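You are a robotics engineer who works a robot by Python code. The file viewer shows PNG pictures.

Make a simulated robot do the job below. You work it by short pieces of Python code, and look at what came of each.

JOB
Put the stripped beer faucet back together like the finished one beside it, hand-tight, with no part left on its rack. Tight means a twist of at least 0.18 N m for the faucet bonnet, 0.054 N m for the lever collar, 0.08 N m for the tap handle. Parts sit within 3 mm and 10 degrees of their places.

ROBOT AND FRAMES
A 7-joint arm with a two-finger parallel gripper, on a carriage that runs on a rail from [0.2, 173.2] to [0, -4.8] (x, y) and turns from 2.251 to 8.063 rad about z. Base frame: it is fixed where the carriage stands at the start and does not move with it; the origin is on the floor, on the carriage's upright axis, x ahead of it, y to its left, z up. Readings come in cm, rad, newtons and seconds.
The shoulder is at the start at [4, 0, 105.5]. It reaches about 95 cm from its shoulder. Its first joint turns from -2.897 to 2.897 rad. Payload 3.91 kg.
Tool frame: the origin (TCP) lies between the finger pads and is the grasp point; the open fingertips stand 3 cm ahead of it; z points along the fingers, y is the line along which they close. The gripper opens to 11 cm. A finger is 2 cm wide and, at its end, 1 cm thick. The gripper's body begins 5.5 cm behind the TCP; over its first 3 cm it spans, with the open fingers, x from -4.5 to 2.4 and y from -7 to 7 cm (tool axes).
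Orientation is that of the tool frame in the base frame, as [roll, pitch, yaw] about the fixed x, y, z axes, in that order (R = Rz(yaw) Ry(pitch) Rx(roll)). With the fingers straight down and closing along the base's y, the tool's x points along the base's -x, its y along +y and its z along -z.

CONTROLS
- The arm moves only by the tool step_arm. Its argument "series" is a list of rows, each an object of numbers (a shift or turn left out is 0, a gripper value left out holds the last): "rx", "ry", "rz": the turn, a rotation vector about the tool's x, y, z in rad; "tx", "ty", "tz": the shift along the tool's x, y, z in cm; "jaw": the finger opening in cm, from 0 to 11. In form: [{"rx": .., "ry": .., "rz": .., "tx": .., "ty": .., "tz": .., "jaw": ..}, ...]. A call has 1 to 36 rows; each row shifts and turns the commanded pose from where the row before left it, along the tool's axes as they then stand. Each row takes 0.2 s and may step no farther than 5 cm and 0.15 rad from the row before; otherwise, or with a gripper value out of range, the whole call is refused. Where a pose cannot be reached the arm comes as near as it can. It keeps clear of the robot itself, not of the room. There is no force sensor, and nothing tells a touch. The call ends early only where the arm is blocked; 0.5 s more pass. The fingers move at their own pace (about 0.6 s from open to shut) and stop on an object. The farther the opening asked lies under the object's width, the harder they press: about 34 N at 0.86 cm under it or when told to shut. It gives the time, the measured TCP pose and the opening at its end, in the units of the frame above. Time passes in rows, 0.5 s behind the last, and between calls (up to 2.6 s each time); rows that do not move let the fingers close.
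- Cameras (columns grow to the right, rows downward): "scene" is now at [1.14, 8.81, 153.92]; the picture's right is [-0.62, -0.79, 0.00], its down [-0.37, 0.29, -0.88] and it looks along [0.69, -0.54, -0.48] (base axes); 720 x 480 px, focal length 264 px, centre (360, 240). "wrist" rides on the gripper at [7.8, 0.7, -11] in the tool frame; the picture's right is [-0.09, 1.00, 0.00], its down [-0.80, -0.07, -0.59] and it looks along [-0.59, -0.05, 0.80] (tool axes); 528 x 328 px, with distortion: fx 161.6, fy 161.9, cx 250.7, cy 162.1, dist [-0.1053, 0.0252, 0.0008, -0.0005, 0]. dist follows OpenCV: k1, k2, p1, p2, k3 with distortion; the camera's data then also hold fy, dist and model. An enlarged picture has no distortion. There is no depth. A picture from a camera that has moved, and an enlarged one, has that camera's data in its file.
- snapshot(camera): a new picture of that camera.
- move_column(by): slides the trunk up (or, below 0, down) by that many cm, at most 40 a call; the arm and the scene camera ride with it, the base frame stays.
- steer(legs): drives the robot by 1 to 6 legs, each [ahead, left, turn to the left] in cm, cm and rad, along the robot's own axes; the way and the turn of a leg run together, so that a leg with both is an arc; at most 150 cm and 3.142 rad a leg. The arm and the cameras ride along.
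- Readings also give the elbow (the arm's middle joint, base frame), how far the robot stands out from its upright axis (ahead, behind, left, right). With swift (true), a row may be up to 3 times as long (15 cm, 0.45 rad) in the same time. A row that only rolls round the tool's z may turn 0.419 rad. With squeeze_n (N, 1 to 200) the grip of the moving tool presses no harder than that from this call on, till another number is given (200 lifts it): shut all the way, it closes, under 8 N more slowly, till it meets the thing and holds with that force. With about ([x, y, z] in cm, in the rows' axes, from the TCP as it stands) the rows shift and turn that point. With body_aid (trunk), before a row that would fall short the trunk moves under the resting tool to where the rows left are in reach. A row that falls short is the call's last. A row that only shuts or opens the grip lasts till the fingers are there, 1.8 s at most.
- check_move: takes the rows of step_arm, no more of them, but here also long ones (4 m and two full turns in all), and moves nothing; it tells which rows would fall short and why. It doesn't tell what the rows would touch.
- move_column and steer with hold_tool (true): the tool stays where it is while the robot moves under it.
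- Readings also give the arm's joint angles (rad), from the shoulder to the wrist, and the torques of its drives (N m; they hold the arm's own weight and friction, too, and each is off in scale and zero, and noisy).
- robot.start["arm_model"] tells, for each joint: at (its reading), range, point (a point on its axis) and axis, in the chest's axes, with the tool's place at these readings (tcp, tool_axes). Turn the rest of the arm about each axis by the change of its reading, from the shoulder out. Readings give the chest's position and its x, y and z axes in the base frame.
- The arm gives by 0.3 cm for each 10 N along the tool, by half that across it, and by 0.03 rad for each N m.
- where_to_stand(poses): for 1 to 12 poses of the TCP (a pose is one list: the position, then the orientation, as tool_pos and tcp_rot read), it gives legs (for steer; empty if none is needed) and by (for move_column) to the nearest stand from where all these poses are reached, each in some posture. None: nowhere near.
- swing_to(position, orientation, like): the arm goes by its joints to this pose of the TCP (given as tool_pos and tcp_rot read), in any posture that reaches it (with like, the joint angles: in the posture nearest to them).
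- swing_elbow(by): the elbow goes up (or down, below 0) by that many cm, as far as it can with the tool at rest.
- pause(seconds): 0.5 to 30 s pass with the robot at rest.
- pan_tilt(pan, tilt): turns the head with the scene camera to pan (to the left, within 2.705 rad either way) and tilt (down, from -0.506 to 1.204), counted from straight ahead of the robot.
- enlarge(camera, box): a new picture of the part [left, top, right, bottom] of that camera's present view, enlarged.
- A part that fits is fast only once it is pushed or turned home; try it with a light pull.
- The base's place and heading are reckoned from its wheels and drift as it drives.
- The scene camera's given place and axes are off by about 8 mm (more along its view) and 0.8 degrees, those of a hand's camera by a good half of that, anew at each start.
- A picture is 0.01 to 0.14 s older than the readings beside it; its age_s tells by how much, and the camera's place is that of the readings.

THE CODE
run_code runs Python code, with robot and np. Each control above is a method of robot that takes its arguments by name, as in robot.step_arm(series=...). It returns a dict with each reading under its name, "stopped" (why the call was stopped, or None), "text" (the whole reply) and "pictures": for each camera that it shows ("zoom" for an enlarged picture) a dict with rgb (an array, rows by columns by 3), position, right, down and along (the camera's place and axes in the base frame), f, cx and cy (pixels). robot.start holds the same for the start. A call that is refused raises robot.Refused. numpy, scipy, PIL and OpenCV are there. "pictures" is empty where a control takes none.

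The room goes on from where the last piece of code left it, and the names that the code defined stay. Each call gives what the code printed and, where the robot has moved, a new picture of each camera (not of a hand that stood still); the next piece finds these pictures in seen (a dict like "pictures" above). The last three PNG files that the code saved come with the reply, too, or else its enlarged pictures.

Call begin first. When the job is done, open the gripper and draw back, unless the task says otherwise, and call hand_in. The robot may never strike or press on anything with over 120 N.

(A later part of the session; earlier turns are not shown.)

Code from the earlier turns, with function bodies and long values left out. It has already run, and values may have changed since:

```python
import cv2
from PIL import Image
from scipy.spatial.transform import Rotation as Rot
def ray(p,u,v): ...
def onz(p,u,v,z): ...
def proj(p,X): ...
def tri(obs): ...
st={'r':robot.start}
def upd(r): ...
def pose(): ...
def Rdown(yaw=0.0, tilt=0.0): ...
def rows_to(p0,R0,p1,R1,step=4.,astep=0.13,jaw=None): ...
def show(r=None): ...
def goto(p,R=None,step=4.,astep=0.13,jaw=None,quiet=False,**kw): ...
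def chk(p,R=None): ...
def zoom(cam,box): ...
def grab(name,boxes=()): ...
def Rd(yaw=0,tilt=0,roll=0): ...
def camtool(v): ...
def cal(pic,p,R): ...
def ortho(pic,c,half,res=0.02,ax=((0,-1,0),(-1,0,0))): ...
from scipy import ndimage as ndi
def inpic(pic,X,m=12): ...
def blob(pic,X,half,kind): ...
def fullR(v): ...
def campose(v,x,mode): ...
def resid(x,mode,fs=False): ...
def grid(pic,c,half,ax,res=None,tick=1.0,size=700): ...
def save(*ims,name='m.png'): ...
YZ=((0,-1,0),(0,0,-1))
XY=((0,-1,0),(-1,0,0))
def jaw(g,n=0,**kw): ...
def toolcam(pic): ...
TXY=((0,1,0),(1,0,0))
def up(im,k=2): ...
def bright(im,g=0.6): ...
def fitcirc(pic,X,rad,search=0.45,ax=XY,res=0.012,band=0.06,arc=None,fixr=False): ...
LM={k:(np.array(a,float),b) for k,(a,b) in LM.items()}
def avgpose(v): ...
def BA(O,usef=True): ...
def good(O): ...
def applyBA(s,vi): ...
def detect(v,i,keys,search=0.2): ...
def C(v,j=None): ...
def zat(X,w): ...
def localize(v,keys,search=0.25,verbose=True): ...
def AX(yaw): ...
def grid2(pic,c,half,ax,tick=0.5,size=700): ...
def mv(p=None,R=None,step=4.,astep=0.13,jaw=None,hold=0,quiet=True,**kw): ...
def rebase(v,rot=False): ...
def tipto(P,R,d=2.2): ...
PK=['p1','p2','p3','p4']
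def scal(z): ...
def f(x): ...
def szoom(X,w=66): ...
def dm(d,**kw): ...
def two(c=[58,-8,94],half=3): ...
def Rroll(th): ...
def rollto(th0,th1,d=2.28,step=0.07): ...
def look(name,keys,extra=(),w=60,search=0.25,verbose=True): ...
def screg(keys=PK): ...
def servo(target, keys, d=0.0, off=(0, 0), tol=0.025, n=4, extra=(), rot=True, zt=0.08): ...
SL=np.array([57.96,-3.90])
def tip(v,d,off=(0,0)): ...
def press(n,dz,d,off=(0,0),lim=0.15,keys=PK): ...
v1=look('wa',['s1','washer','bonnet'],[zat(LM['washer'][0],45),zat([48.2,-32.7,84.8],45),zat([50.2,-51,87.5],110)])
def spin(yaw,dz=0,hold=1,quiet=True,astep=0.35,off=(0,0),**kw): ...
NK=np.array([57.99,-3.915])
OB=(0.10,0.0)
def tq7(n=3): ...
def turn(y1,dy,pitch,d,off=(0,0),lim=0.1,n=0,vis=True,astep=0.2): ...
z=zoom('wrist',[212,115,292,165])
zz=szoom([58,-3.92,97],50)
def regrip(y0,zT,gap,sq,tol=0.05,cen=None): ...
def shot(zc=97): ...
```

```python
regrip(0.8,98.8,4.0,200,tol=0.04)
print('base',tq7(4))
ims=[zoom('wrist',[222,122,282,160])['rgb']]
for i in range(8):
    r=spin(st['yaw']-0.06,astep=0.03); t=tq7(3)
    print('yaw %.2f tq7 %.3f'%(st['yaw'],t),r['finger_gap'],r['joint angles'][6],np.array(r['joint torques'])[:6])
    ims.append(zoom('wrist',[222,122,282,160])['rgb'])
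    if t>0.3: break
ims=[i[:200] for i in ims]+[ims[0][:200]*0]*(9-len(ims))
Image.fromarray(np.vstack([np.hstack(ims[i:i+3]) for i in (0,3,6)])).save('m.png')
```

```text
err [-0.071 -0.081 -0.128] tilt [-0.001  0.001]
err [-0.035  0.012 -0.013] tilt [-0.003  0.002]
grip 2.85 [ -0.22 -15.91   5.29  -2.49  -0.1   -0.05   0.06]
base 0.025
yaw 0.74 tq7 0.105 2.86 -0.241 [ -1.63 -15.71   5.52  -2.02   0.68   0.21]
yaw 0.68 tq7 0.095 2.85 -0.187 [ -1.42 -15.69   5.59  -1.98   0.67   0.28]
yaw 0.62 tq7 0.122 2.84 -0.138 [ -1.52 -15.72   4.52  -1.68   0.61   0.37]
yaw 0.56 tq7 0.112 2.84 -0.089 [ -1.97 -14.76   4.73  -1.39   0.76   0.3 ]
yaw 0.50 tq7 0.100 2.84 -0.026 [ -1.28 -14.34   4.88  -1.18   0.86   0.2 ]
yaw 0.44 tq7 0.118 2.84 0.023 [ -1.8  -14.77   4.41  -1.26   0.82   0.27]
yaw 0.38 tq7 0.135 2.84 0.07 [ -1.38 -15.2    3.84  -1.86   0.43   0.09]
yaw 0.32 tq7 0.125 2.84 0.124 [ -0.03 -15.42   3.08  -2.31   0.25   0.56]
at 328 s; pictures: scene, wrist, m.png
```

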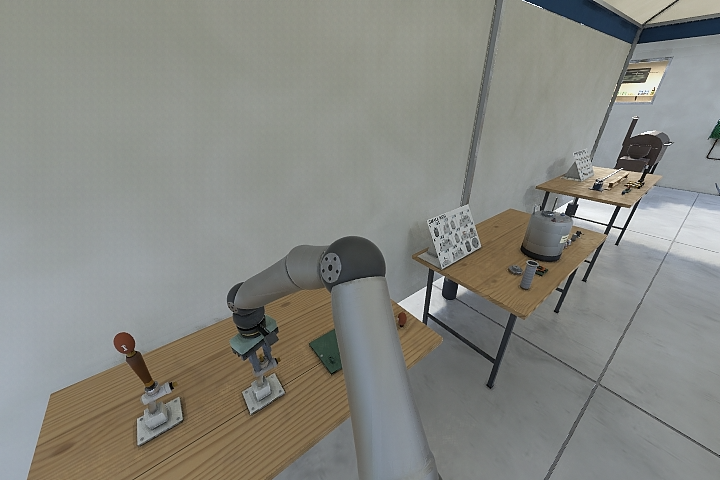

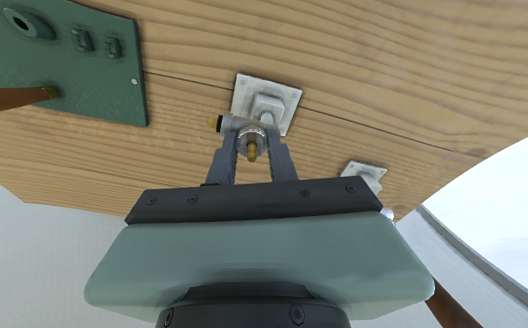

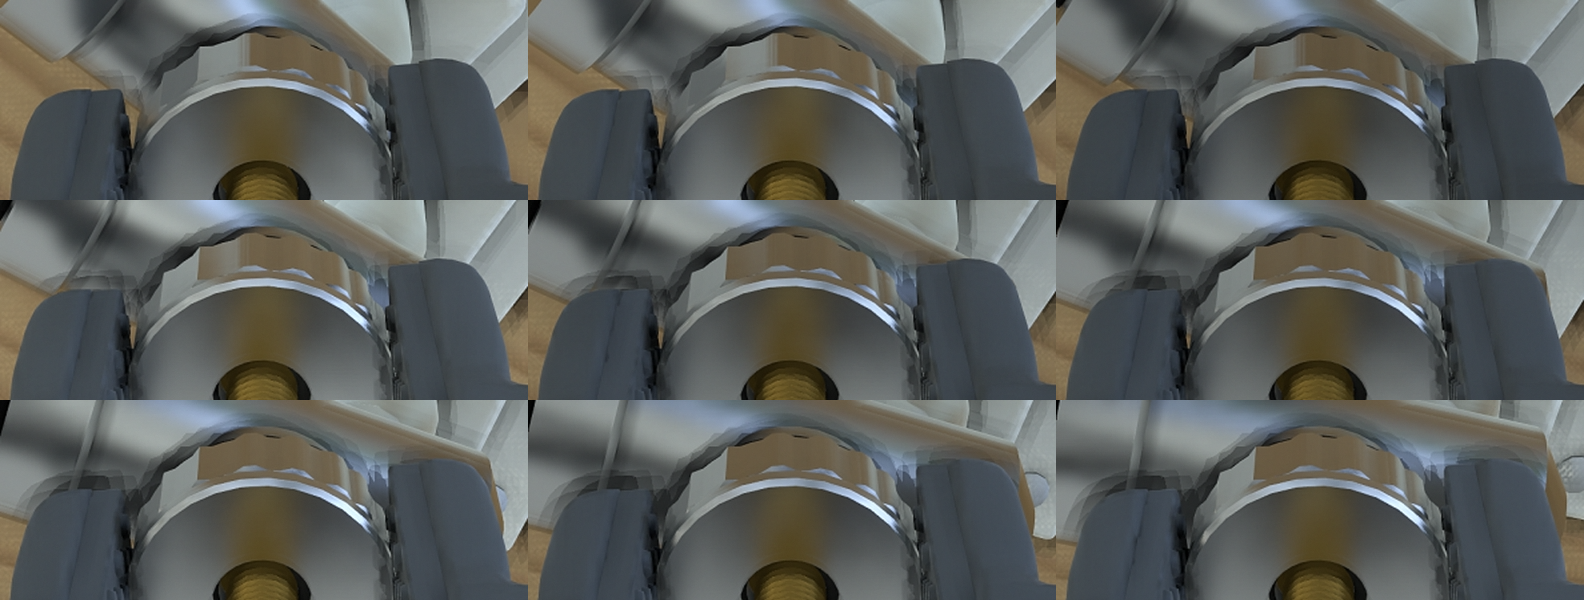

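```python
def tighten(n,dy,lim,box=[222,122,282,160],crop=200,navg=2):
    ims=[zoom('wrist',box)['rgb']]
    for i in range(n):
        r=spin(st['yaw']-dy,astep=0.05); t=tq7(navg)
        print('yaw %.2f tq7 %.3f'%(st['yaw'],t),r['finger_gap'],r['joint angles'][6],np.array(r['joint torques'])[:6])
        ims.append(zoom('wrist',box)['rgb'])
        if t>lim or r['stopped']: break
    ims=ims[-9:]
    ims=[i[:crop] for i in ims]+[ims[0][:crop]*0]*(9-len(ims))
    Image.fromarray(np.vstack([np.hstack(ims[i:i+3]) for i in (0,3,6)])).save('m.png')
tighten(16,0.13,0.3)
```

```text
yaw 0.19 tq7 0.185 2.84 0.234 [ -1.12 -14.58   3.    -2.06   0.35   0.11]
yaw 0.06 tq7 0.262 2.84 0.34 [ -1.06 -14.89   2.91  -2.15   0.46   0.11]
yaw -0.07 tq7 0.238 2.84 0.45 [ -1.25 -15.35   3.4   -2.05   0.74   0.48]
yaw -0.20 tq7 0.198 2.85 0.576 [ -1.81 -15.98   4.16  -2.02   1.02   0.22]
yaw -0.33 tq7 0.302 2.85 0.679 [ -1.06 -15.54   2.74  -3.08   0.52   0.15]
at 335 s; pictures: scene, wrist, m.png
```

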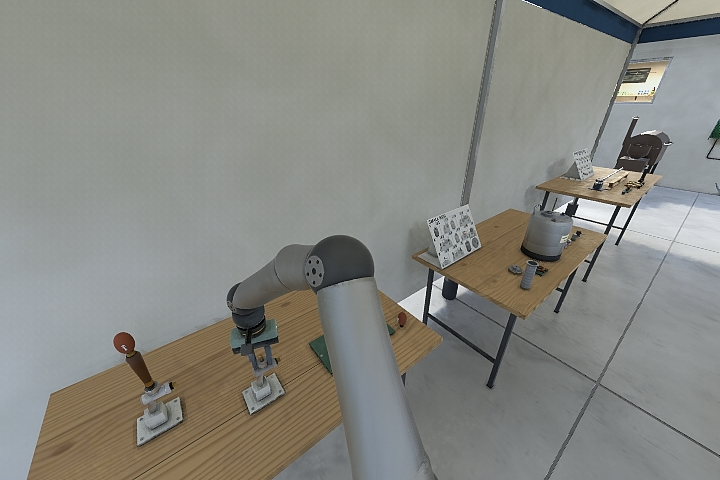

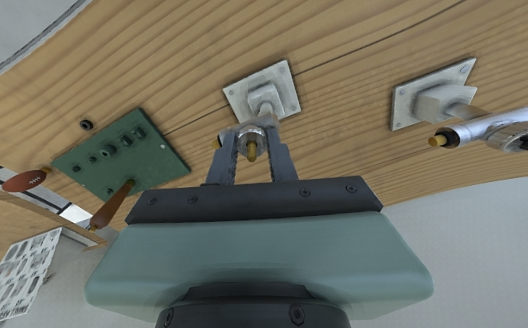

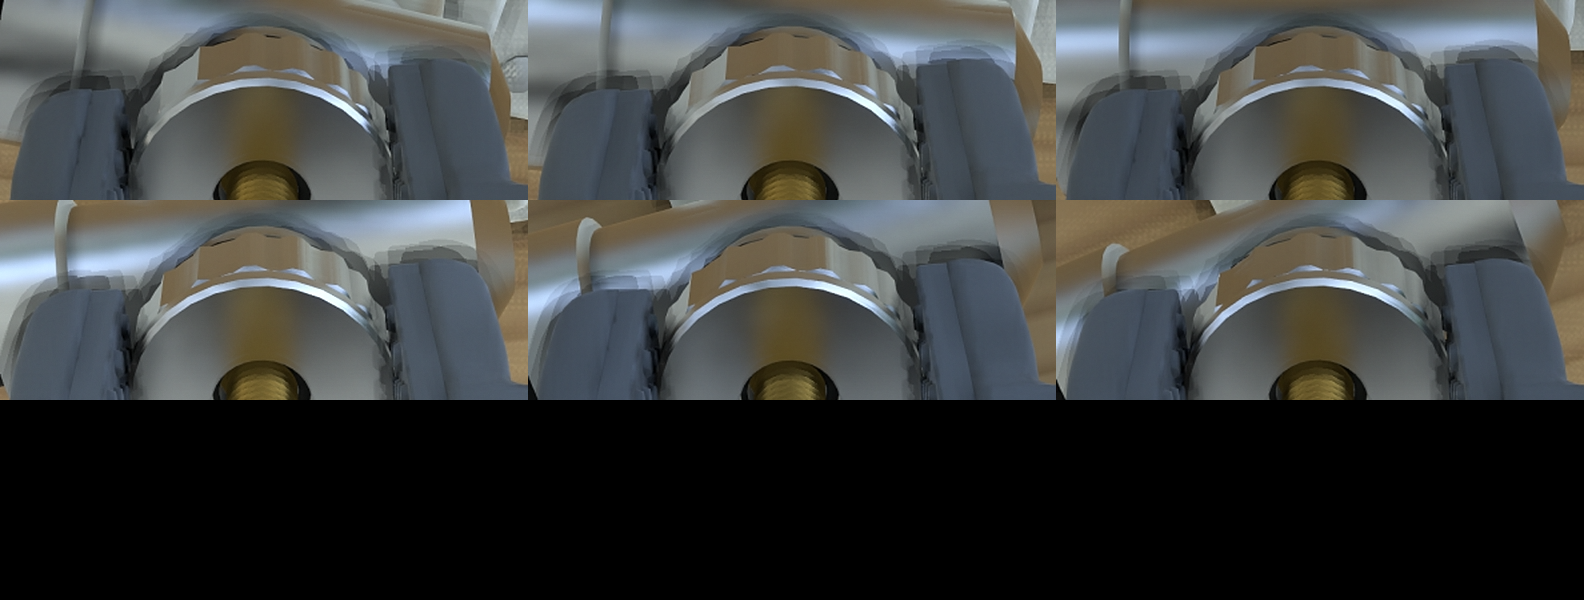

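```python
tighten(3,0.09,0.34,navg=4)
```

```text
yaw -0.42 tq7 0.237 2.85 0.756 [ -1.26 -15.36   2.89  -2.24   0.45   0.09]
yaw -0.51 tq7 0.173 2.85 0.834 [ -0.91 -15.84   2.44  -2.93   0.26   0.32]
yaw -0.60 tq7 0.209 2.85 0.911 [ -0.96 -16.16   2.4   -2.97   0.51   0.07]
at 341 s; pictures: scene, wrist, m.png
```

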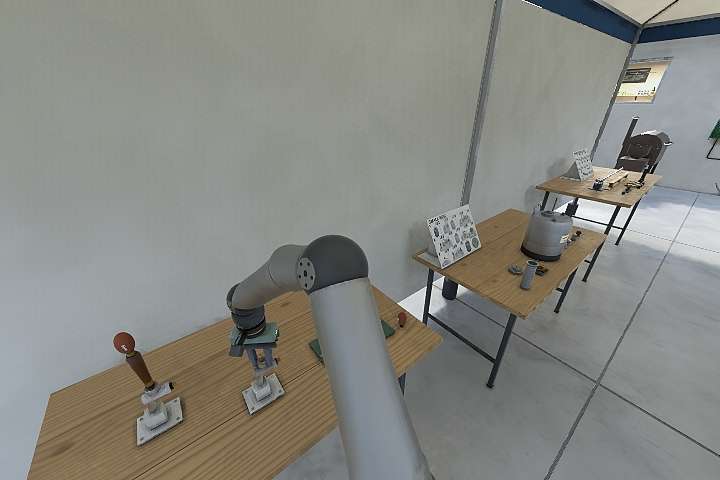

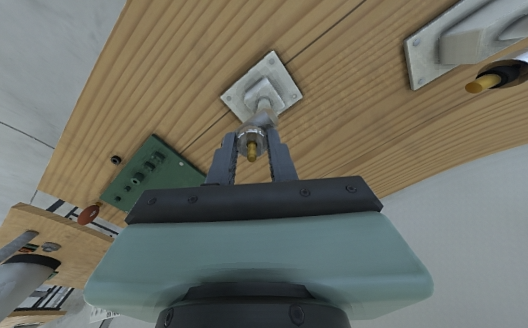

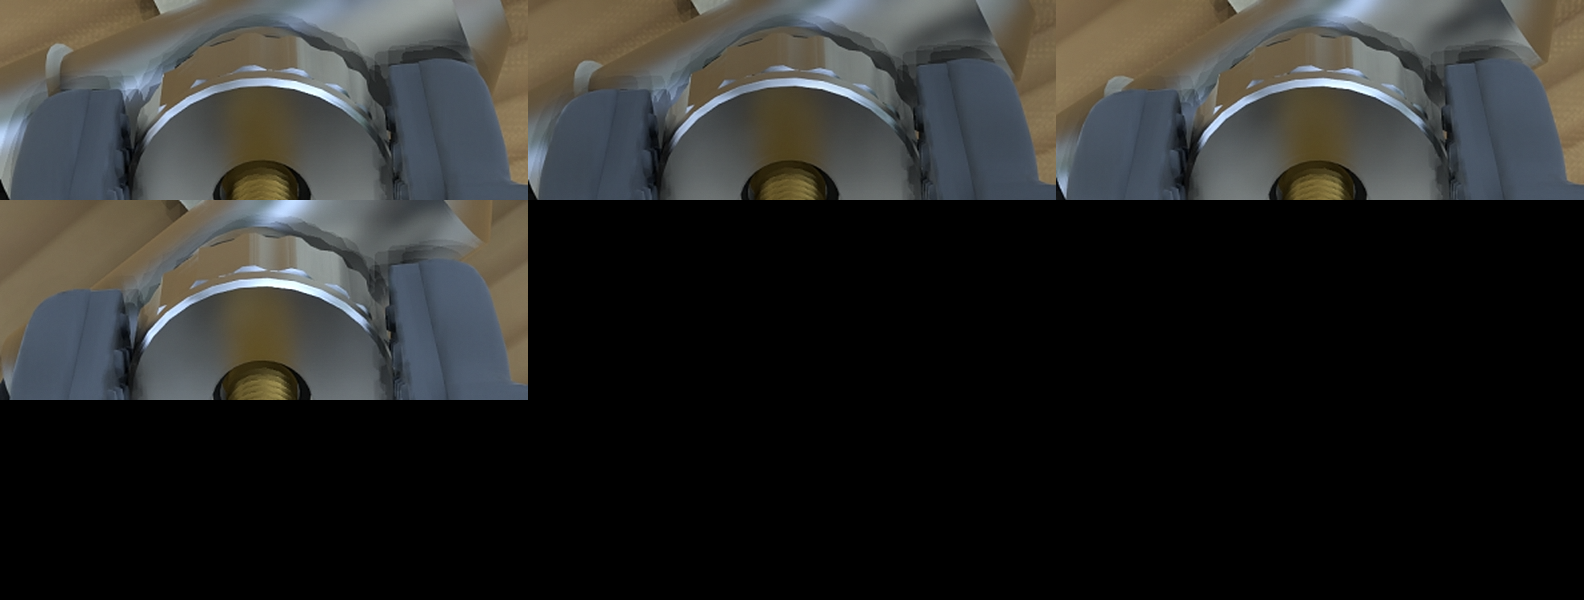

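```python
def samples(n): return [round(upd(robot.step_arm(series=[dict(tx=0.)]))['joint torques'][6]+0.035,2) for i in range(n)]
print(samples(5))
for i in range(3):
    r=spin(st['yaw']-0.13,astep=0.05,hold=0); t0=r['joint torques'][6]+0.035
    print('%.2f'%st['yaw'],round(t0,2),samples(5),r['finger_gap'],Rot.from_matrix(pose()[1]@st['cmd'][1].T).as_rotvec().round(3))
    if t0>0.36: break
shot()
```

```text
[0.15, 0.14, 0.18, 0.18, 0.18]
-0.73 0.42 [0.26, 0.24, 0.23, 0.15, 0.06] 2.91 [-0.    -0.001  0.008]
at 345 s; pictures: scene, wrist, m.png
```

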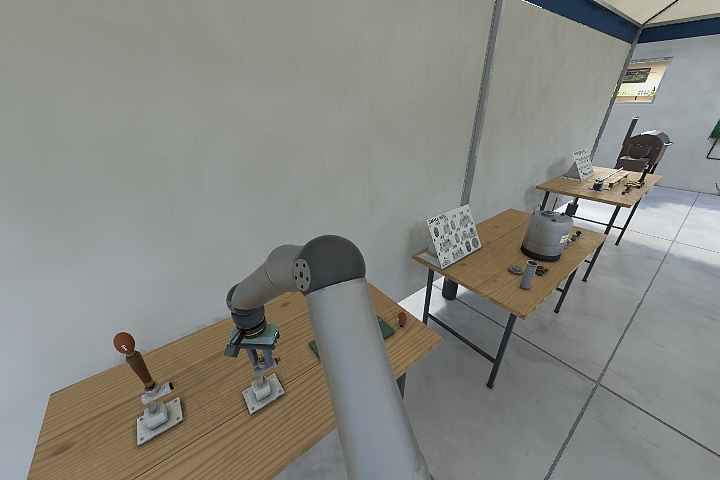

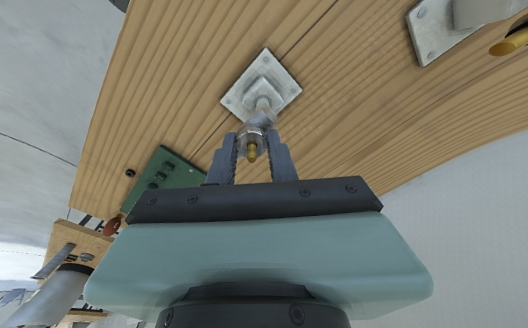

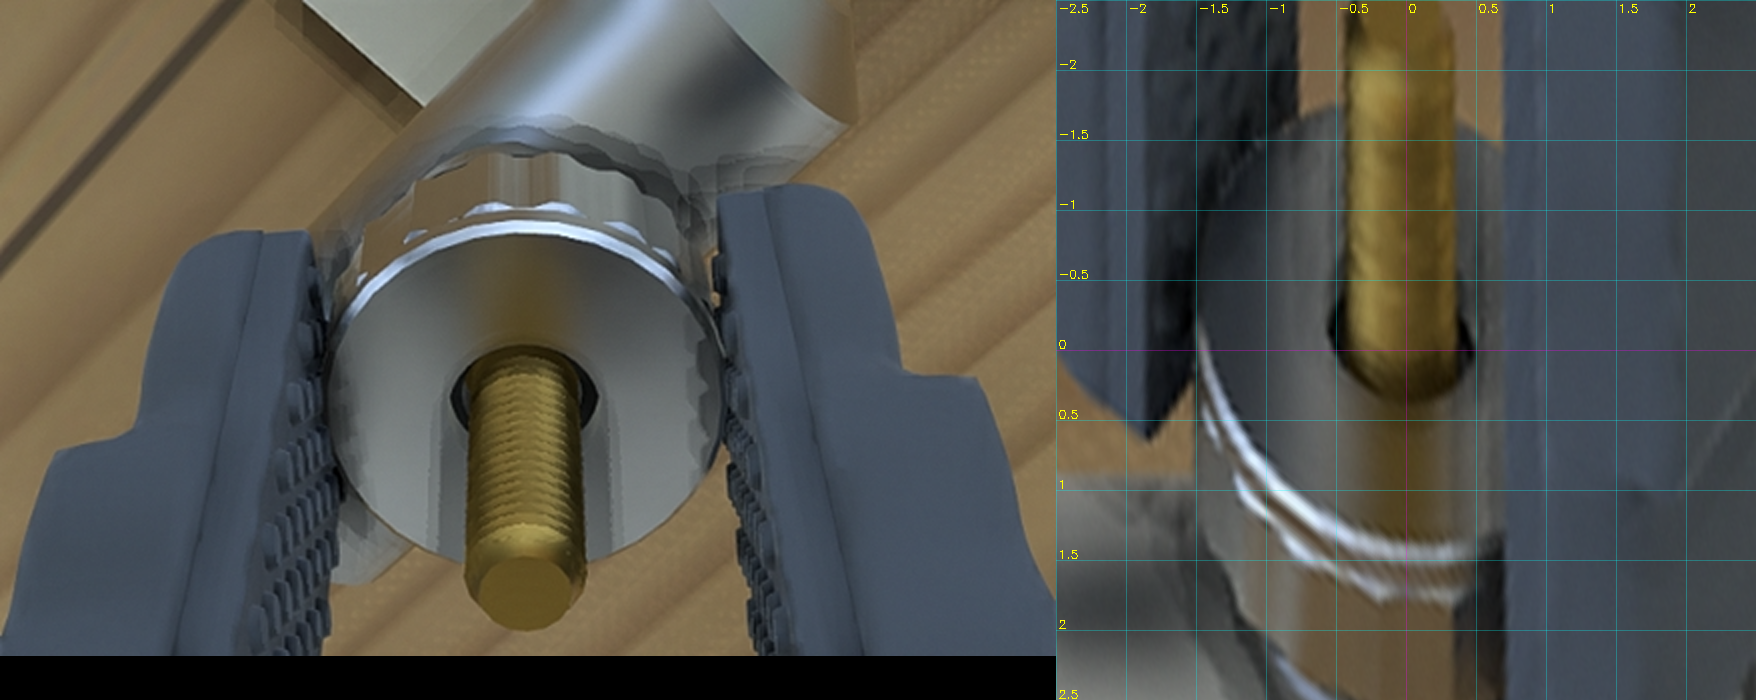

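```python
jaw(4.2,1)
dm([0,0,6.5],step=1.5)
spin(0,astep=0.3)
v=look('z',PK,[zat([58,-3.92,97],50)],w=50);rebase(v,True)
imA=grid2(szoom([58,-3.92,97.5],50),[*SL,97.5],2.5,YZ)
mv([50,-20,105],Rd(0),step=3,jaw=3)
mv([48.2,-32.7,94],Rd(0),step=2.5,hold=3)
CK=['s1','s2']
v=look('ca',CK,[zat([48.2,-32.7,85],45)],w=50)
res,im=fitcirc(C(v,0),[48.2,-32.7,84.97],0.42,search=0.4);print(res)
res,im=fitcirc(C(v1,1),[48.2,-32.7,84.97],0.42,search=0.4);print(res,C(v1,1)['position'],C(v,0)['position'])
save(imA,bright(grid2(C(v,0),[48.2,-32.7,84.97],1.5,XY,tick=0.25,size=500)),bright(grid2(C(v1,1),[48.2,-32.7,84.97],1.5,XY,tick=0.25,size=500)))
```

```text
z vis [ 57.883  -3.86  105.194] vis-cmd [-0.048 -0.018  0.484] [ 0.002 -0.005  0.007] vis-read [-0.041  0.004 -0.021]
ca vis [ 48.027 -32.678  94.104] vis-cmd [-0.173  0.022  0.104] [-0.002  0.005 -0.001] vis-read [-0.031  0.025  0.065]
(array([ 48.308, -32.787,  84.97 ]), np.float64(0.44581594629164595), 0.8333333333333334)
(array([ 48.306, -32.809,  84.97 ]), np.float64(0.4317951852569717), 0.9444444444444444) [ 34.879 -39.19   98.916] [ 40.416 -31.961 105.438]
at 352 s; pictures: scene, wrist, m.png
```

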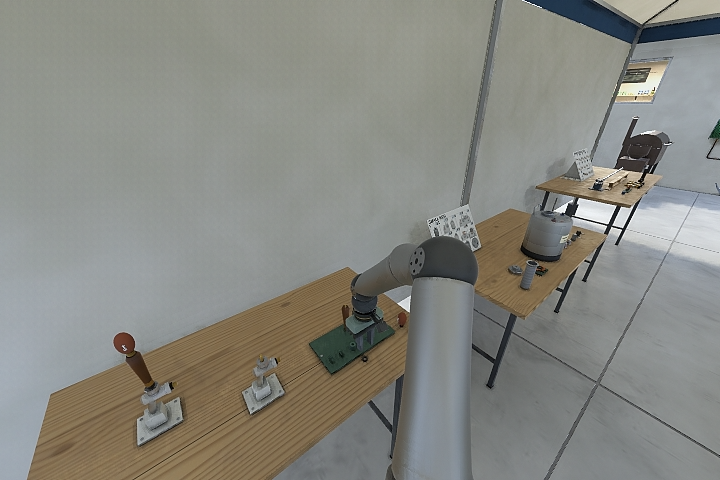

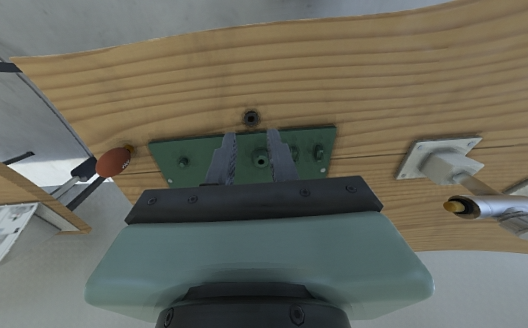

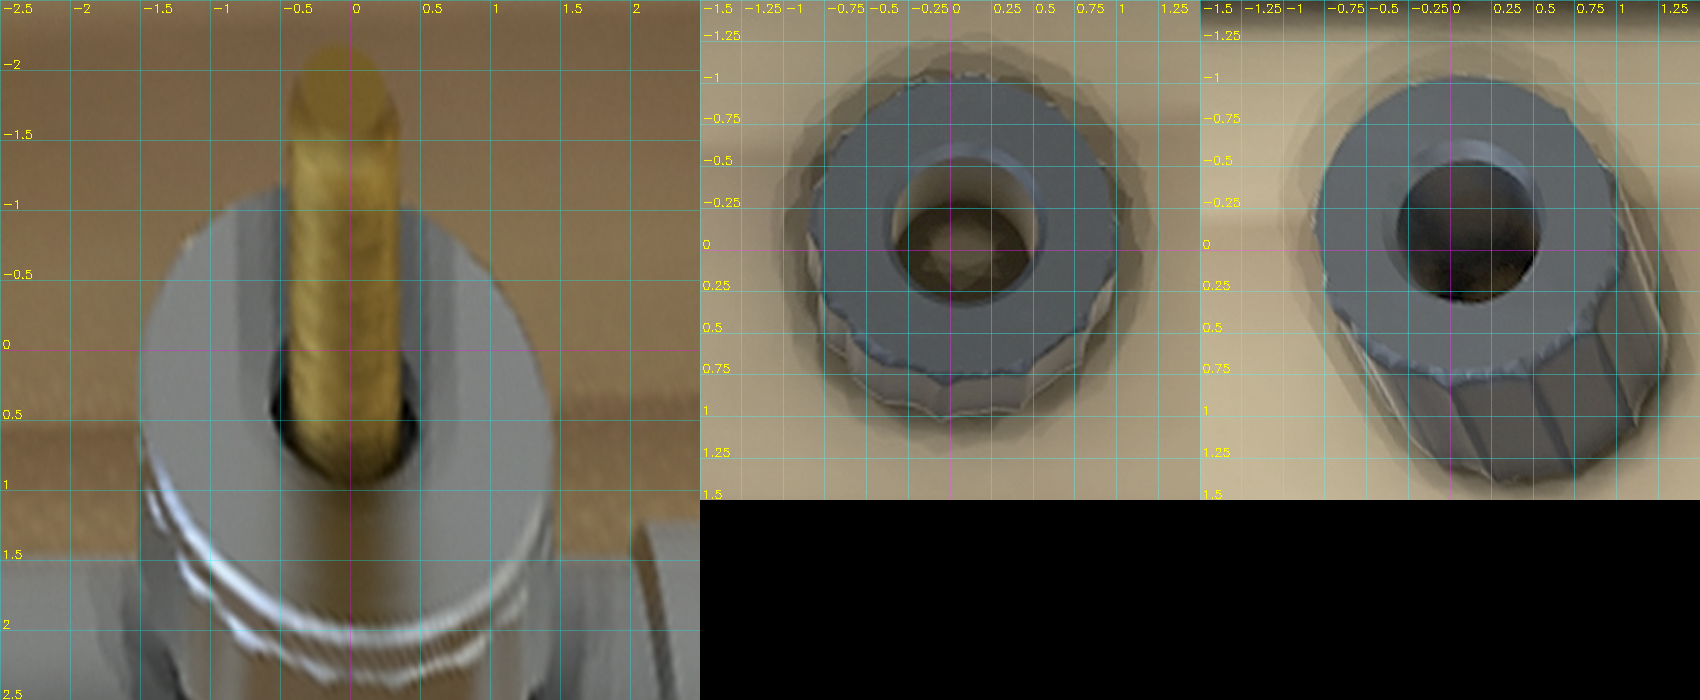

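```python
LM['chole']=(np.array([48.31,-32.79,84.95]),0.44)
CK=['s1','s2','chole'];C0=LM['chole'][0]
rebase(v,True)
mv([C0[0],C0[1],88.6],Rd(0),step=1.2,hold=2,jaw=2.8)
v=servo([C0[0],C0[1],88.4],CK,0,tol=0.06,n=2)
dm([0,0,-1.15],step=0.4,hold=1,quiet=False)
v=servo([C0[0],C0[1],87.18],CK,0,tol=0.04,n=4,rot=False)
r=jaw(0,3,squeeze_n=7);print(r['finger_gap'])
r=jaw(0,2,squeeze_n=20);print(r['finger_gap'])
v=look('s',['s1','s2'],[zat(C0,60)],w=50)
im1=v['z'][0];zt=v['pf'][2]-C0[2];print(zt)
dm([0,0,2.5],step=0.5,hold=1,quiet=False)
z=zoom('wrist',[222,122,282,160])
save(bright(grid2(toolcam(im1),[0,0,zt],1.5,TXY,tick=0.25)),bright(grid2(toolcam(z),[0,0,zt],1.5,TXY,tick=0.25)))
print(fitcirc(toolcam(z),[0,0,zt],0.44,ax=TXY)[0])
```

```text
err [-0.089  0.109 -0.208] tilt [-0.007 -0.002]
err [-0.05  -0.139 -0.068] tilt [ 0.006 -0.   ]
cmd [ 48.221 -32.681  87.242] meas-cmd [0.179 0.031 0.088] [ 0.001  0.002 -0.001] gap 2.79 q7 -0.089 tq [ -0.54 -17.33   3.26  -1.99  -0.02   0.03   0.  ]
err [-0.05  -0.052 -0.129] tilt [ 0.006 -0.001]
err [-0.035 -0.026  0.031] tilt [0.006 0.   ]
1.83
1.81
s vis [ 48.281 -32.751  87.121] vis-cmd [ 0.11  -0.019  0.008] [ 0.001  0.002 -0.002] vis-read [0. 0. 0.]
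2.1708898361990663
cmd [ 48.171 -32.733  89.613] meas-cmd [0.109 0.003 0.037] [ 0.001  0.002 -0.003] gap 1.81 q7 -0.11 tq [ -0.46 -16.8    3.59  -2.25   0.16   0.18  -0.07]
(array([-0.008,  0.011,  2.171]), np.float64(0.4308019611416463), 0.9861111111111112)
at 360 s; pictures: scene, wrist, m.png
```

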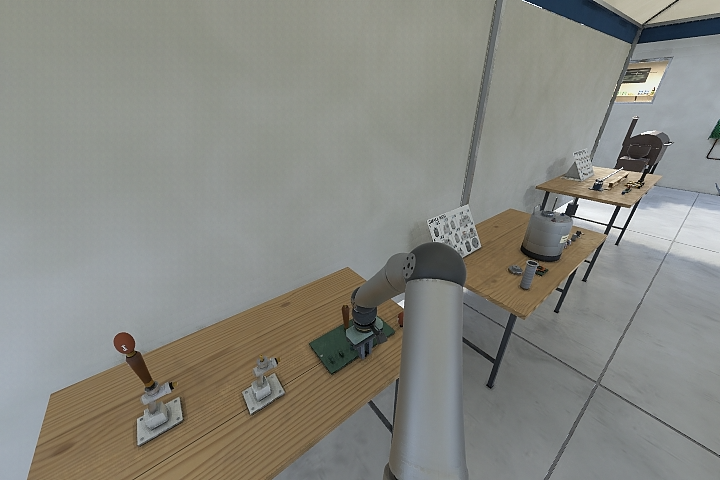

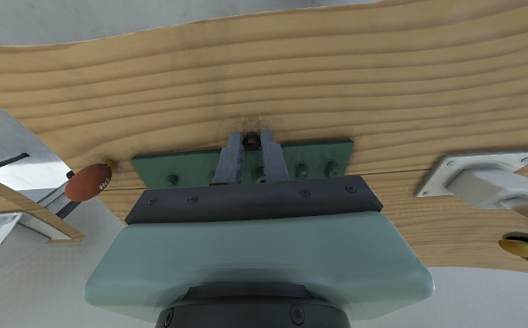

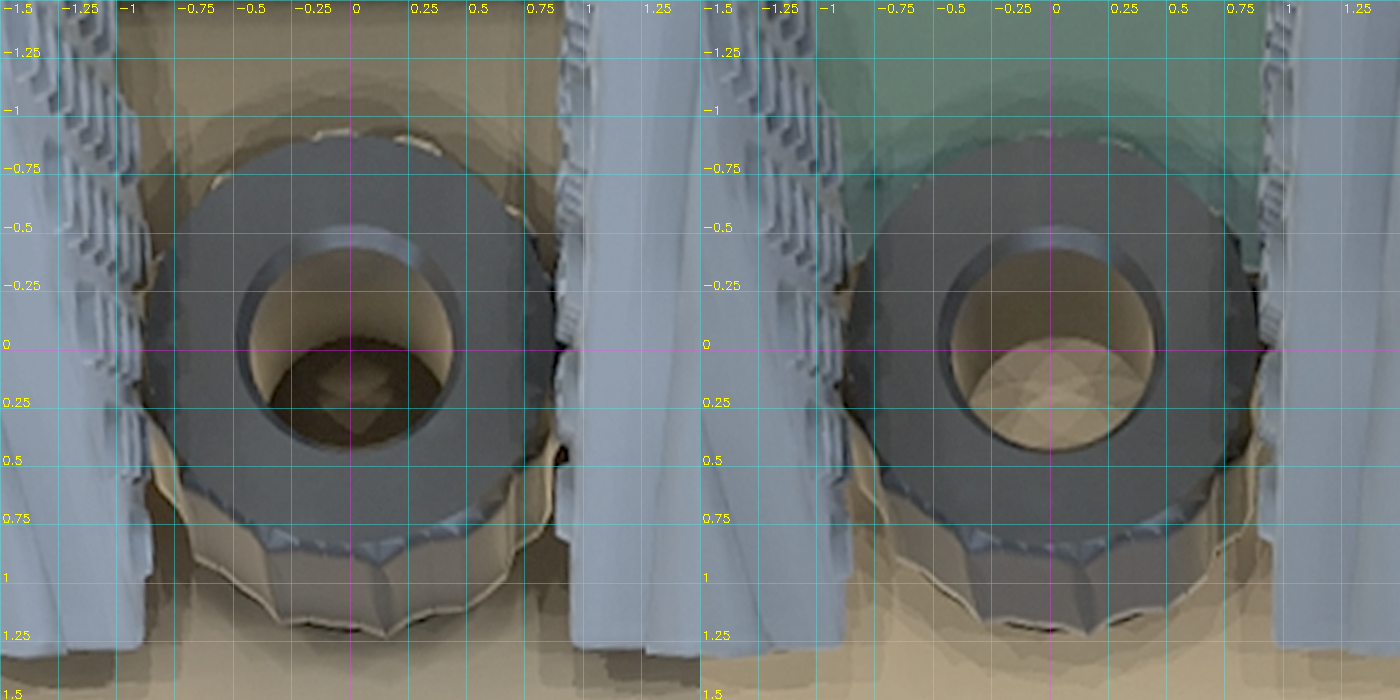

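```python
dm([0,0,7],step=2)
mv([52,-20,106],Rd(0),step=3)
mv([58.0,-3.9,104.5],Rd(0),step=3,hold=1);st['yaw']=0.
v=look('s',PK,w=50);rebase(v,True);mv([58.0,-3.9,104.5],Rd(0),hold=1)
spin(2.4)
OC=(-0.04,0.01);LT=np.array([58.0,-3.905])
v=servo([*LT,99.65],PK,2.89,OC,tol=0.035,n=4,extra=[[222,118,282,156]])
zz=szoom([58,-3.92,99],50)
save(bright(grid2(C(v,0),[*LT,99.3],1.5,AX(2.4),tick=0.25)),grid2(zz,[*SL,99],2.5,YZ))
```

```text
s vis [ 58.251  -3.928 104.463] vis-cmd [ 0.251 -0.028 -0.037] [ 0.003  0.002 -0.002] vis-read [ 0.038 -0.01   0.021]
err [ 0.133  0.065 -2.031] tilt [0.003 0.002]
err [ 0.013 -0.128  0.068] tilt [0.004 0.001]
err [-0.028  0.099 -0.173] tilt [ 0.004 -0.   ]
err [-0.01  -0.013  0.033] tilt [0.003 0.   ]
at 369 s; pictures: scene, wrist, m.png
```

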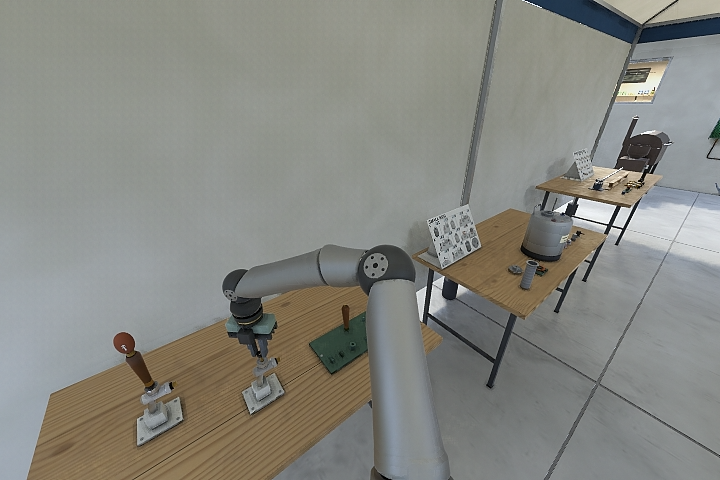

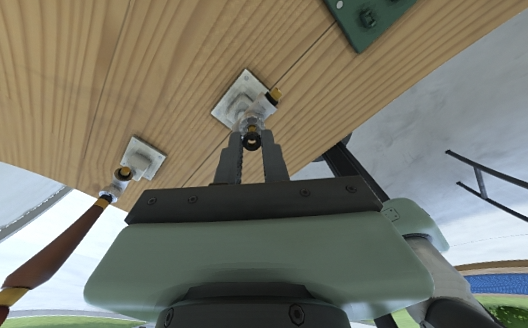

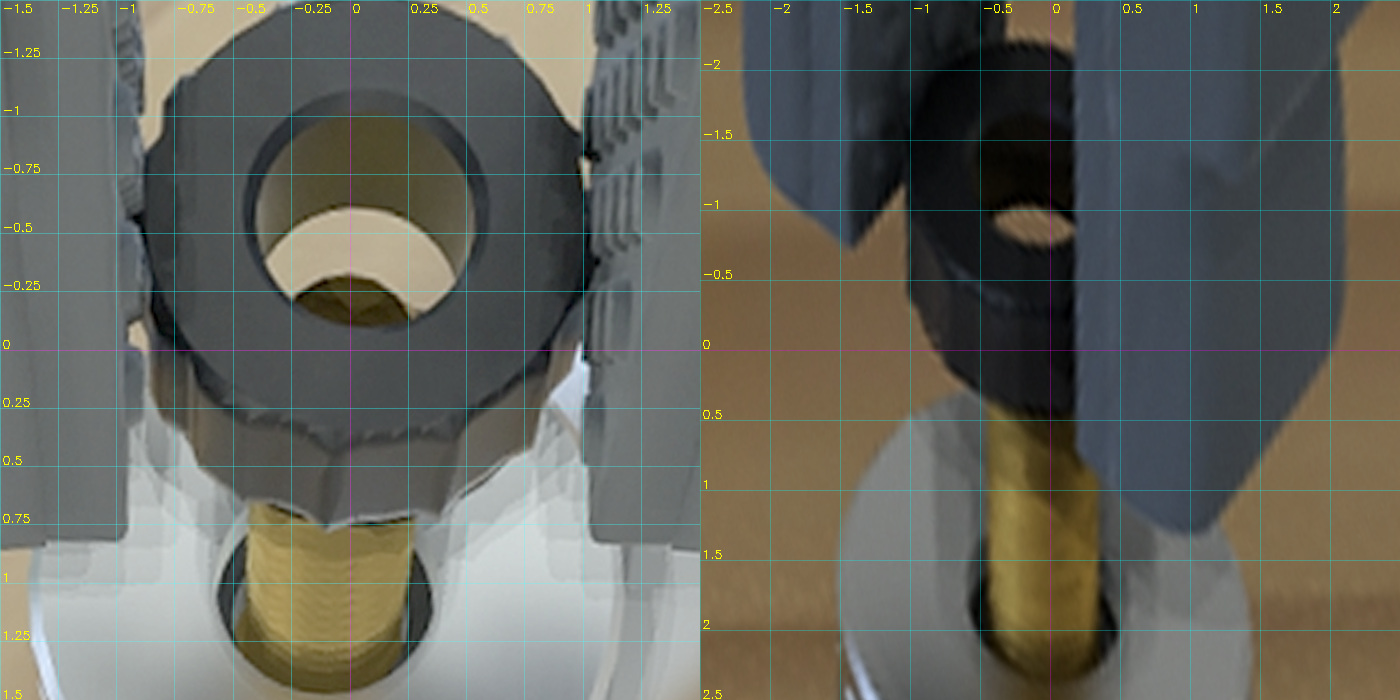

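```python
v=press(14,0.17,2.89,OC,lim=0.22)
shot(99)
```

```text
start [58.009 -3.892 99.618] [ -1.06 -15.13   7.08  -2.05  -0.05   0.06   0.02]
tip [57.988 -3.88  99.41 ] lag -0.04 [ -0.87 -14.98   7.36  -2.07   0.01   0.06  -0.01]
tip [58.009 -3.891 99.17 ] lag -0.11 [ -1.11 -14.95   7.59  -2.     0.04   0.06  -0.02]
tip [57.99  -3.885 99.021] lag -0.09 [ -1.01 -14.95   7.53  -2.     0.09   0.09   0.07]
tip [58.005 -3.9   98.946] lag 0.01 [ -0.95 -15.27   7.72  -2.16   0.08   0.06  -0.04]
tip [57.986 -3.916 98.753] lag -0.01 [ -0.94 -15.12   7.5   -2.12  -0.03   0.07   0.01]
tip [57.997 -3.914 98.605] lag 0.01 [ -0.55 -15.09   7.55  -1.92   0.01   0.05  -0.03]
tip [58.029 -3.907 98.51 ] lag 0.08 [ -0.45 -15.02   7.63  -1.93   0.01  -0.05  -0.03]
tip [58.021 -3.891 98.271] lag 0.01 [ -1.13 -15.24   7.61  -1.8    0.02  -0.01  -0.01]
tip [58.015 -3.954 98.234] lag 0.15 [ -1.33 -14.24   7.92  -1.88   0.22  -0.3   -0.06]
tip [58.004 -3.926 98.233] lag 0.32 [ -2.69 -13.04   6.59  -0.7    0.63  -0.23   0.03]
at 376 s; pictures: scene, wrist, m.png
```

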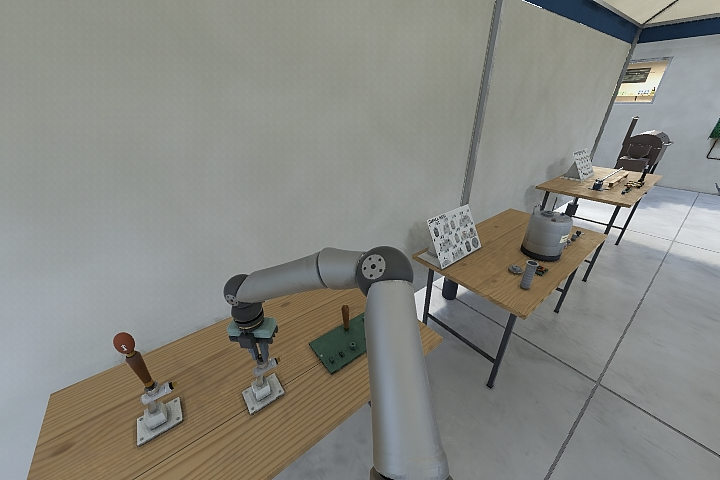

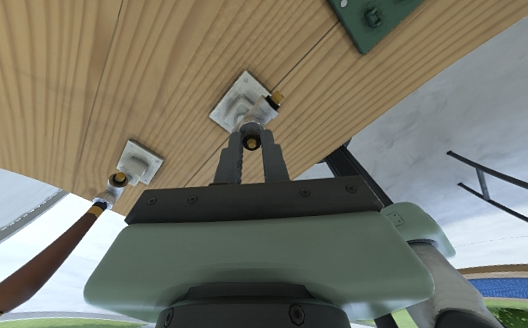

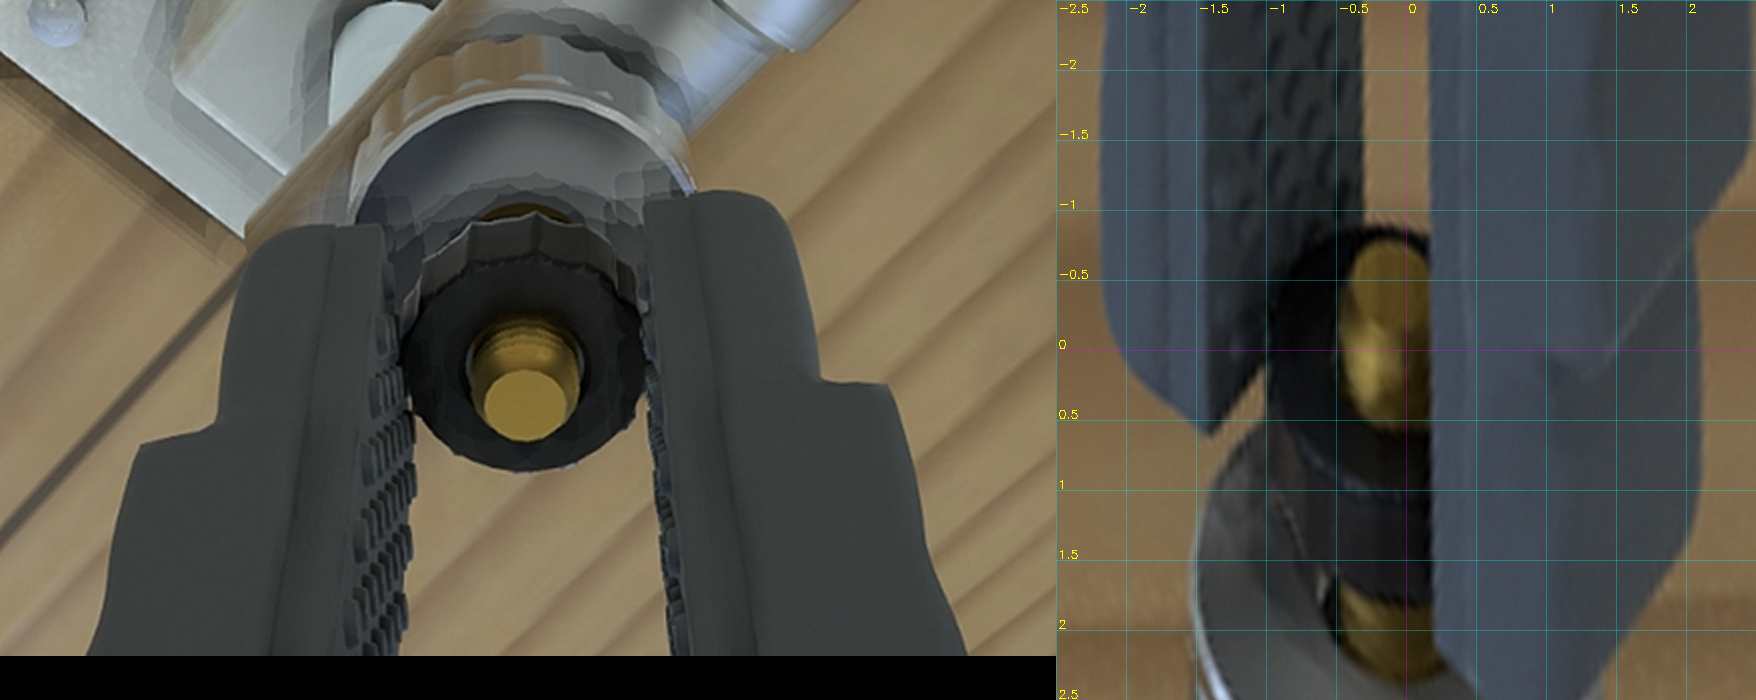

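```python
dm([0,0,0.05])
turn(-2.2,0.92,0.16,2.89,OC,lim=0.12,astep=0.25)
shot(98)
```

```text
yaw 1.48 P [57.98 -3.89 98.22] lag 0.42 tq7 -0.025 gap 1.8 [ -2.98 -13.56   6.37  -1.45   0.99  -0.16]
yaw 0.56 P [57.95 -3.89 98.1 ] lag 0.32 tq7 -0.015 gap 1.8 [ -1.23 -13.36   3.97  -2.01   0.31   0.02]
yaw -0.36 P [58.02 -3.89 98.07] lag 0.32 tq7 0.055 gap 1.79 [ -1.89 -13.42   3.16  -2.1    0.6    0.23]
yaw -1.28 P [58.02 -3.95 98.13] lag 0.40 tq7 0.065 gap 1.79 [ -1.61 -12.6    1.41  -1.69   0.52   0.17]
yaw -2.20 P [57.99 -3.9  98.07] lag 0.36 tq7 -0.035 gap 1.78 [ -1.   -13.64   0.14  -2.29   0.35  -0.08]
at 382 s; pictures: scene, wrist, m.png
```

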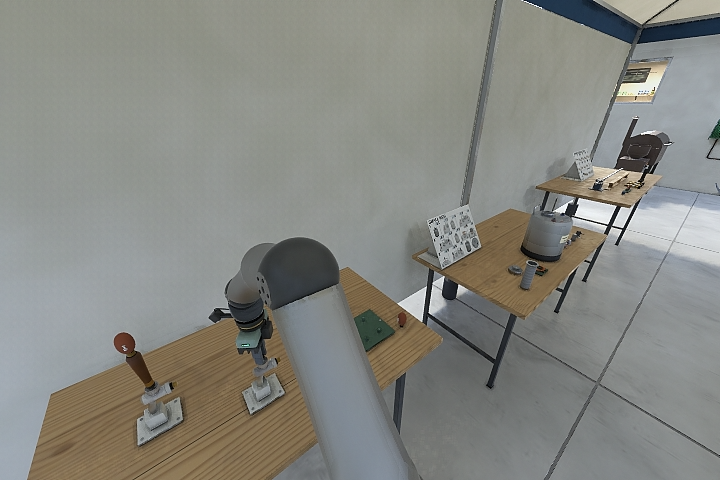

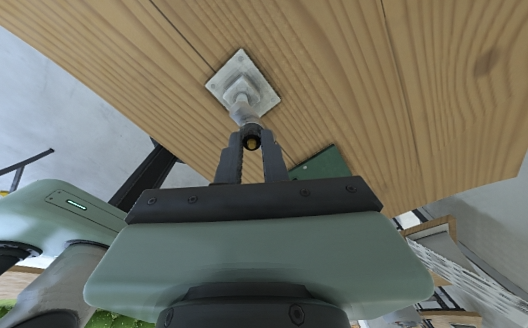

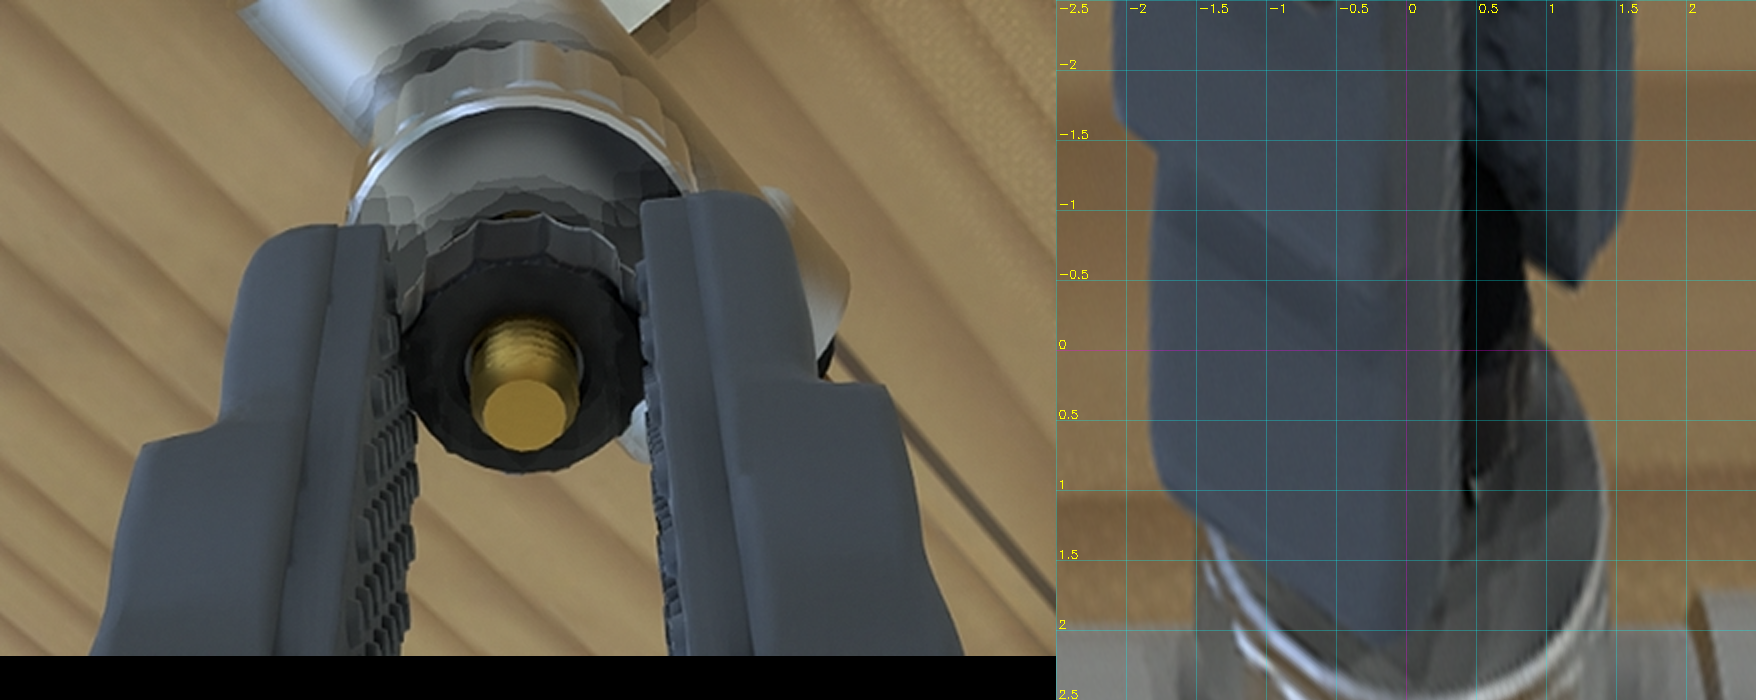

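```python
def collar_z(ret=False):
    v=look('s',PK,[[222,122,282,160]],w=50,verbose=False); p=C(v,0)
    e=p['position'][:2]-LT; D=np.linalg.norm(e); e=np.r_[e/D,0]; H=p['position'][2]-99.3
    s=np.arange(-0.6,2.0,0.005); w=np.cross(e,[0,0,1.])
    X=np.r_[LT,99.3]+s[:,None,None]*e+np.linspace(-.08,.08,5)[None,:,None]*w
    uv=proj(p,X.reshape(-1,3)).reshape(len(s),5,2).astype(np.float32)-0.5
    c=cv2.remap(p['rgb'],uv[...,0],uv[...,1],cv2.INTER_LINEAR).astype(float).mean(1)
    yl=(c[:,0]-c[:,2])/(c[:,0]+c[:,2]+8)>0.27
    l,n=ndi.label(yl); k=l[np.argmin(np.abs(s-0.05))]; ss=s[l==k]
    a=ss.max()
    return round(99.3-H*(a-0.45)/(D-a),3),round(ss.min(),2),v['z'][0]['rgb']
zT=100.9;ims=[]
for k in range(4):
    jaw(3.0,0); spin(2.4,astep=0.4)
    zc,m,im=collar_z(); ims.append(im); print('collar top',zc,m)
    v=servo([*LT,zT],PK,0,tol=0.05,n=3,zt=0.1)
    print('grip',jaw(0,1,squeeze_n=15)['finger_gap'])
    if turn(-2.2,1.15,0.16,2.89,lim=0.11,vis=False,astep=0.25): break
    zT-=0.115
save(*ims)
```

```text
collar top 98.594 -0.3
err [-0.025 -0.056  0.062] tilt [-0.002 -0.003]
err [-0.033  0.028  0.2  ] tilt [-0.001 -0.003]
err [ 0.058  0.008 -0.058] tilt [-0.002 -0.003]
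grip 1.77
yaw 1.25  tq7 0.105 gap 1.77 [ -0.46 -14.63   5.56  -1.52   0.4    0.73]
yaw 0.10  tq7 0.025 gap 1.8 [ -1.63 -15.54   4.06  -2.19   0.61   0.36]
yaw -1.05  tq7 -0.015 gap 1.8 [ -2.54 -16.17   3.75  -3.04   0.93   0.02]
yaw -2.20  tq7 -0.015 gap 1.8 [ -2.82 -16.5    1.87  -3.4    0.94   0.1 ]
collar top 98.502 -0.31
err [-0.01   0.07  -0.052] tilt [-0.    -0.003]
err [ 0.058 -0.109  0.088] tilt [-0.002 -0.004]
err [ 0.047  0.049 -0.099] tilt [-0.002  0.006]
grip 1.79
yaw 1.25  tq7 -0.015 gap 1.79 [ -1.   -14.47   4.73  -2.11   0.12   0.14]
yaw 0.10  tq7 0.045 gap 1.79 [ -1.07 -14.6    2.92  -2.32   0.13   0.22]
yaw -1.05  tq7 -0.005 gap 1.79 [ -1.08 -14.97   1.36  -2.47   0.2    0.03]
yaw -2.20  tq7 0.015 gap 1.79 [ -1.92 -14.81   0.45  -3.41   0.44  -0.21]
collar top 98.385 -0.32
err [-0.039  0.045  0.119] tilt [0.001 0.009]
err [ 0.014 -0.009 -0.086] tilt [-0.003  0.002]
grip 1.82
yaw 1.25  tq7 -0.025 gap 1.82 [ -1.47 -14.47   5.29  -1.93   0.24   0.1 ]
yaw 0.10  tq7 0.035 gap 1.82 [ -1.14 -14.29   4.13  -1.52   0.6    0.39]
yaw -1.05  tq7 0.005 gap 1.82 [ -1.76 -14.85   2.55  -1.97   0.59   0.28]
yaw -2.20  tq7 0.015 gap 1.82 [ -1.48 -15.1    1.06  -1.93   0.43   0.4 ]
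collar top 98.212 -0.27
err [ 0.027  0.01  -0.021] tilt [-0.006 -0.004]
grip 1.79
yaw 1.25  tq7 0.005 gap 1.78 [ -1.68 -14.93   5.82  -1.71   0.65   0.41]
yaw 0.10  tq7 -0.025 gap 1.73 [ -0.97 -15.85   4.16  -2.6    0.04   0.27]
yaw -1.05  tq7 0.055 gap 1.73 [ -1.33 -15.49   1.98  -3.24   0.18   0.16]
yaw -2.20  tq7 -0.005 gap 1.73 [ -1.68 -16.02   0.81  -2.38   0.48   0.37]
at 426 s; pictures: scene, wrist
```

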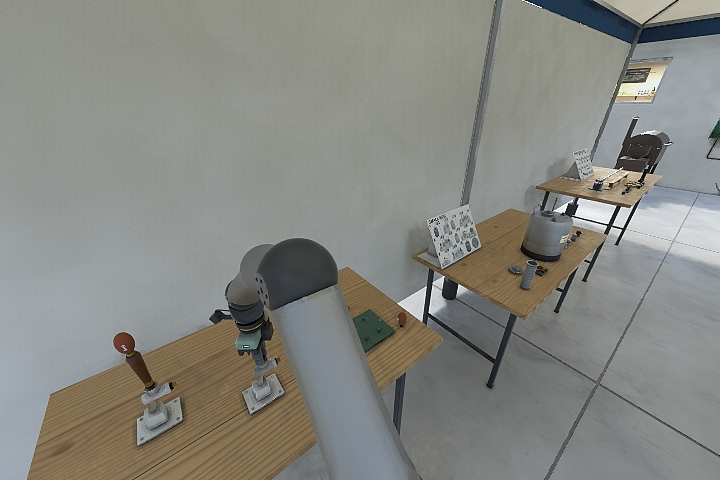

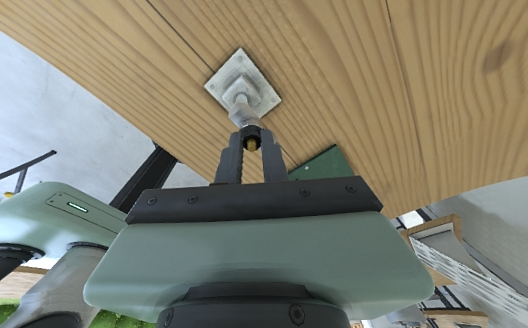

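```python
def turn2(y1,dy,pitch,lim,astep=0.2):
    T=[];g=[]
    while st['yaw']>y1+1e-6:
        y=max(y1,st['yaw']-dy); r=spin(y,dz=-pitch*(st['yaw']-y)/(2*np.pi),astep=astep,hold=0)
        T.append(round(r['joint torques'][6]+0.035,2));g.append(r['finger_gap'])
        if r['stopped'] or (len(T)>1 and (T[-1]+T[-2])/2>lim) or T[-1]>lim+0.05:
            print('tq',T,'gap',g,'stop at',st['yaw']); return True
    print('tq',T,'gap',g); return False
ims=[]
for k in range(3):
    jaw(3.0,0); spin(2.4,astep=0.4)
    zc,m,im=collar_z(); ims.append(im); print('collar top',zc,m,zT)
    v=servo([*LT,zT],PK,0,tol=0.05,n=3,zt=0.1)
    print('grip',jaw(0,1,squeeze_n=15)['finger_gap'])
    if turn2(-2.2,0.3,0.16,0.085): break
    zT-=0.115
shot(98)
```

```text
collar top 98.16 -0.3 100.44000000000003
err [ 0.038 -0.014  0.095] tilt [ 0.002 -0.007]
grip 1.73
tq [0.02, 0.07, -0.07, -0.0, 0.09, 0.02, 0.15] gap [1.73, 1.72, 1.72, 1.72, 1.72, 1.72, 1.72] stop at 0.2999999999999999
at 436 s; pictures: scene, wrist, m.png
```

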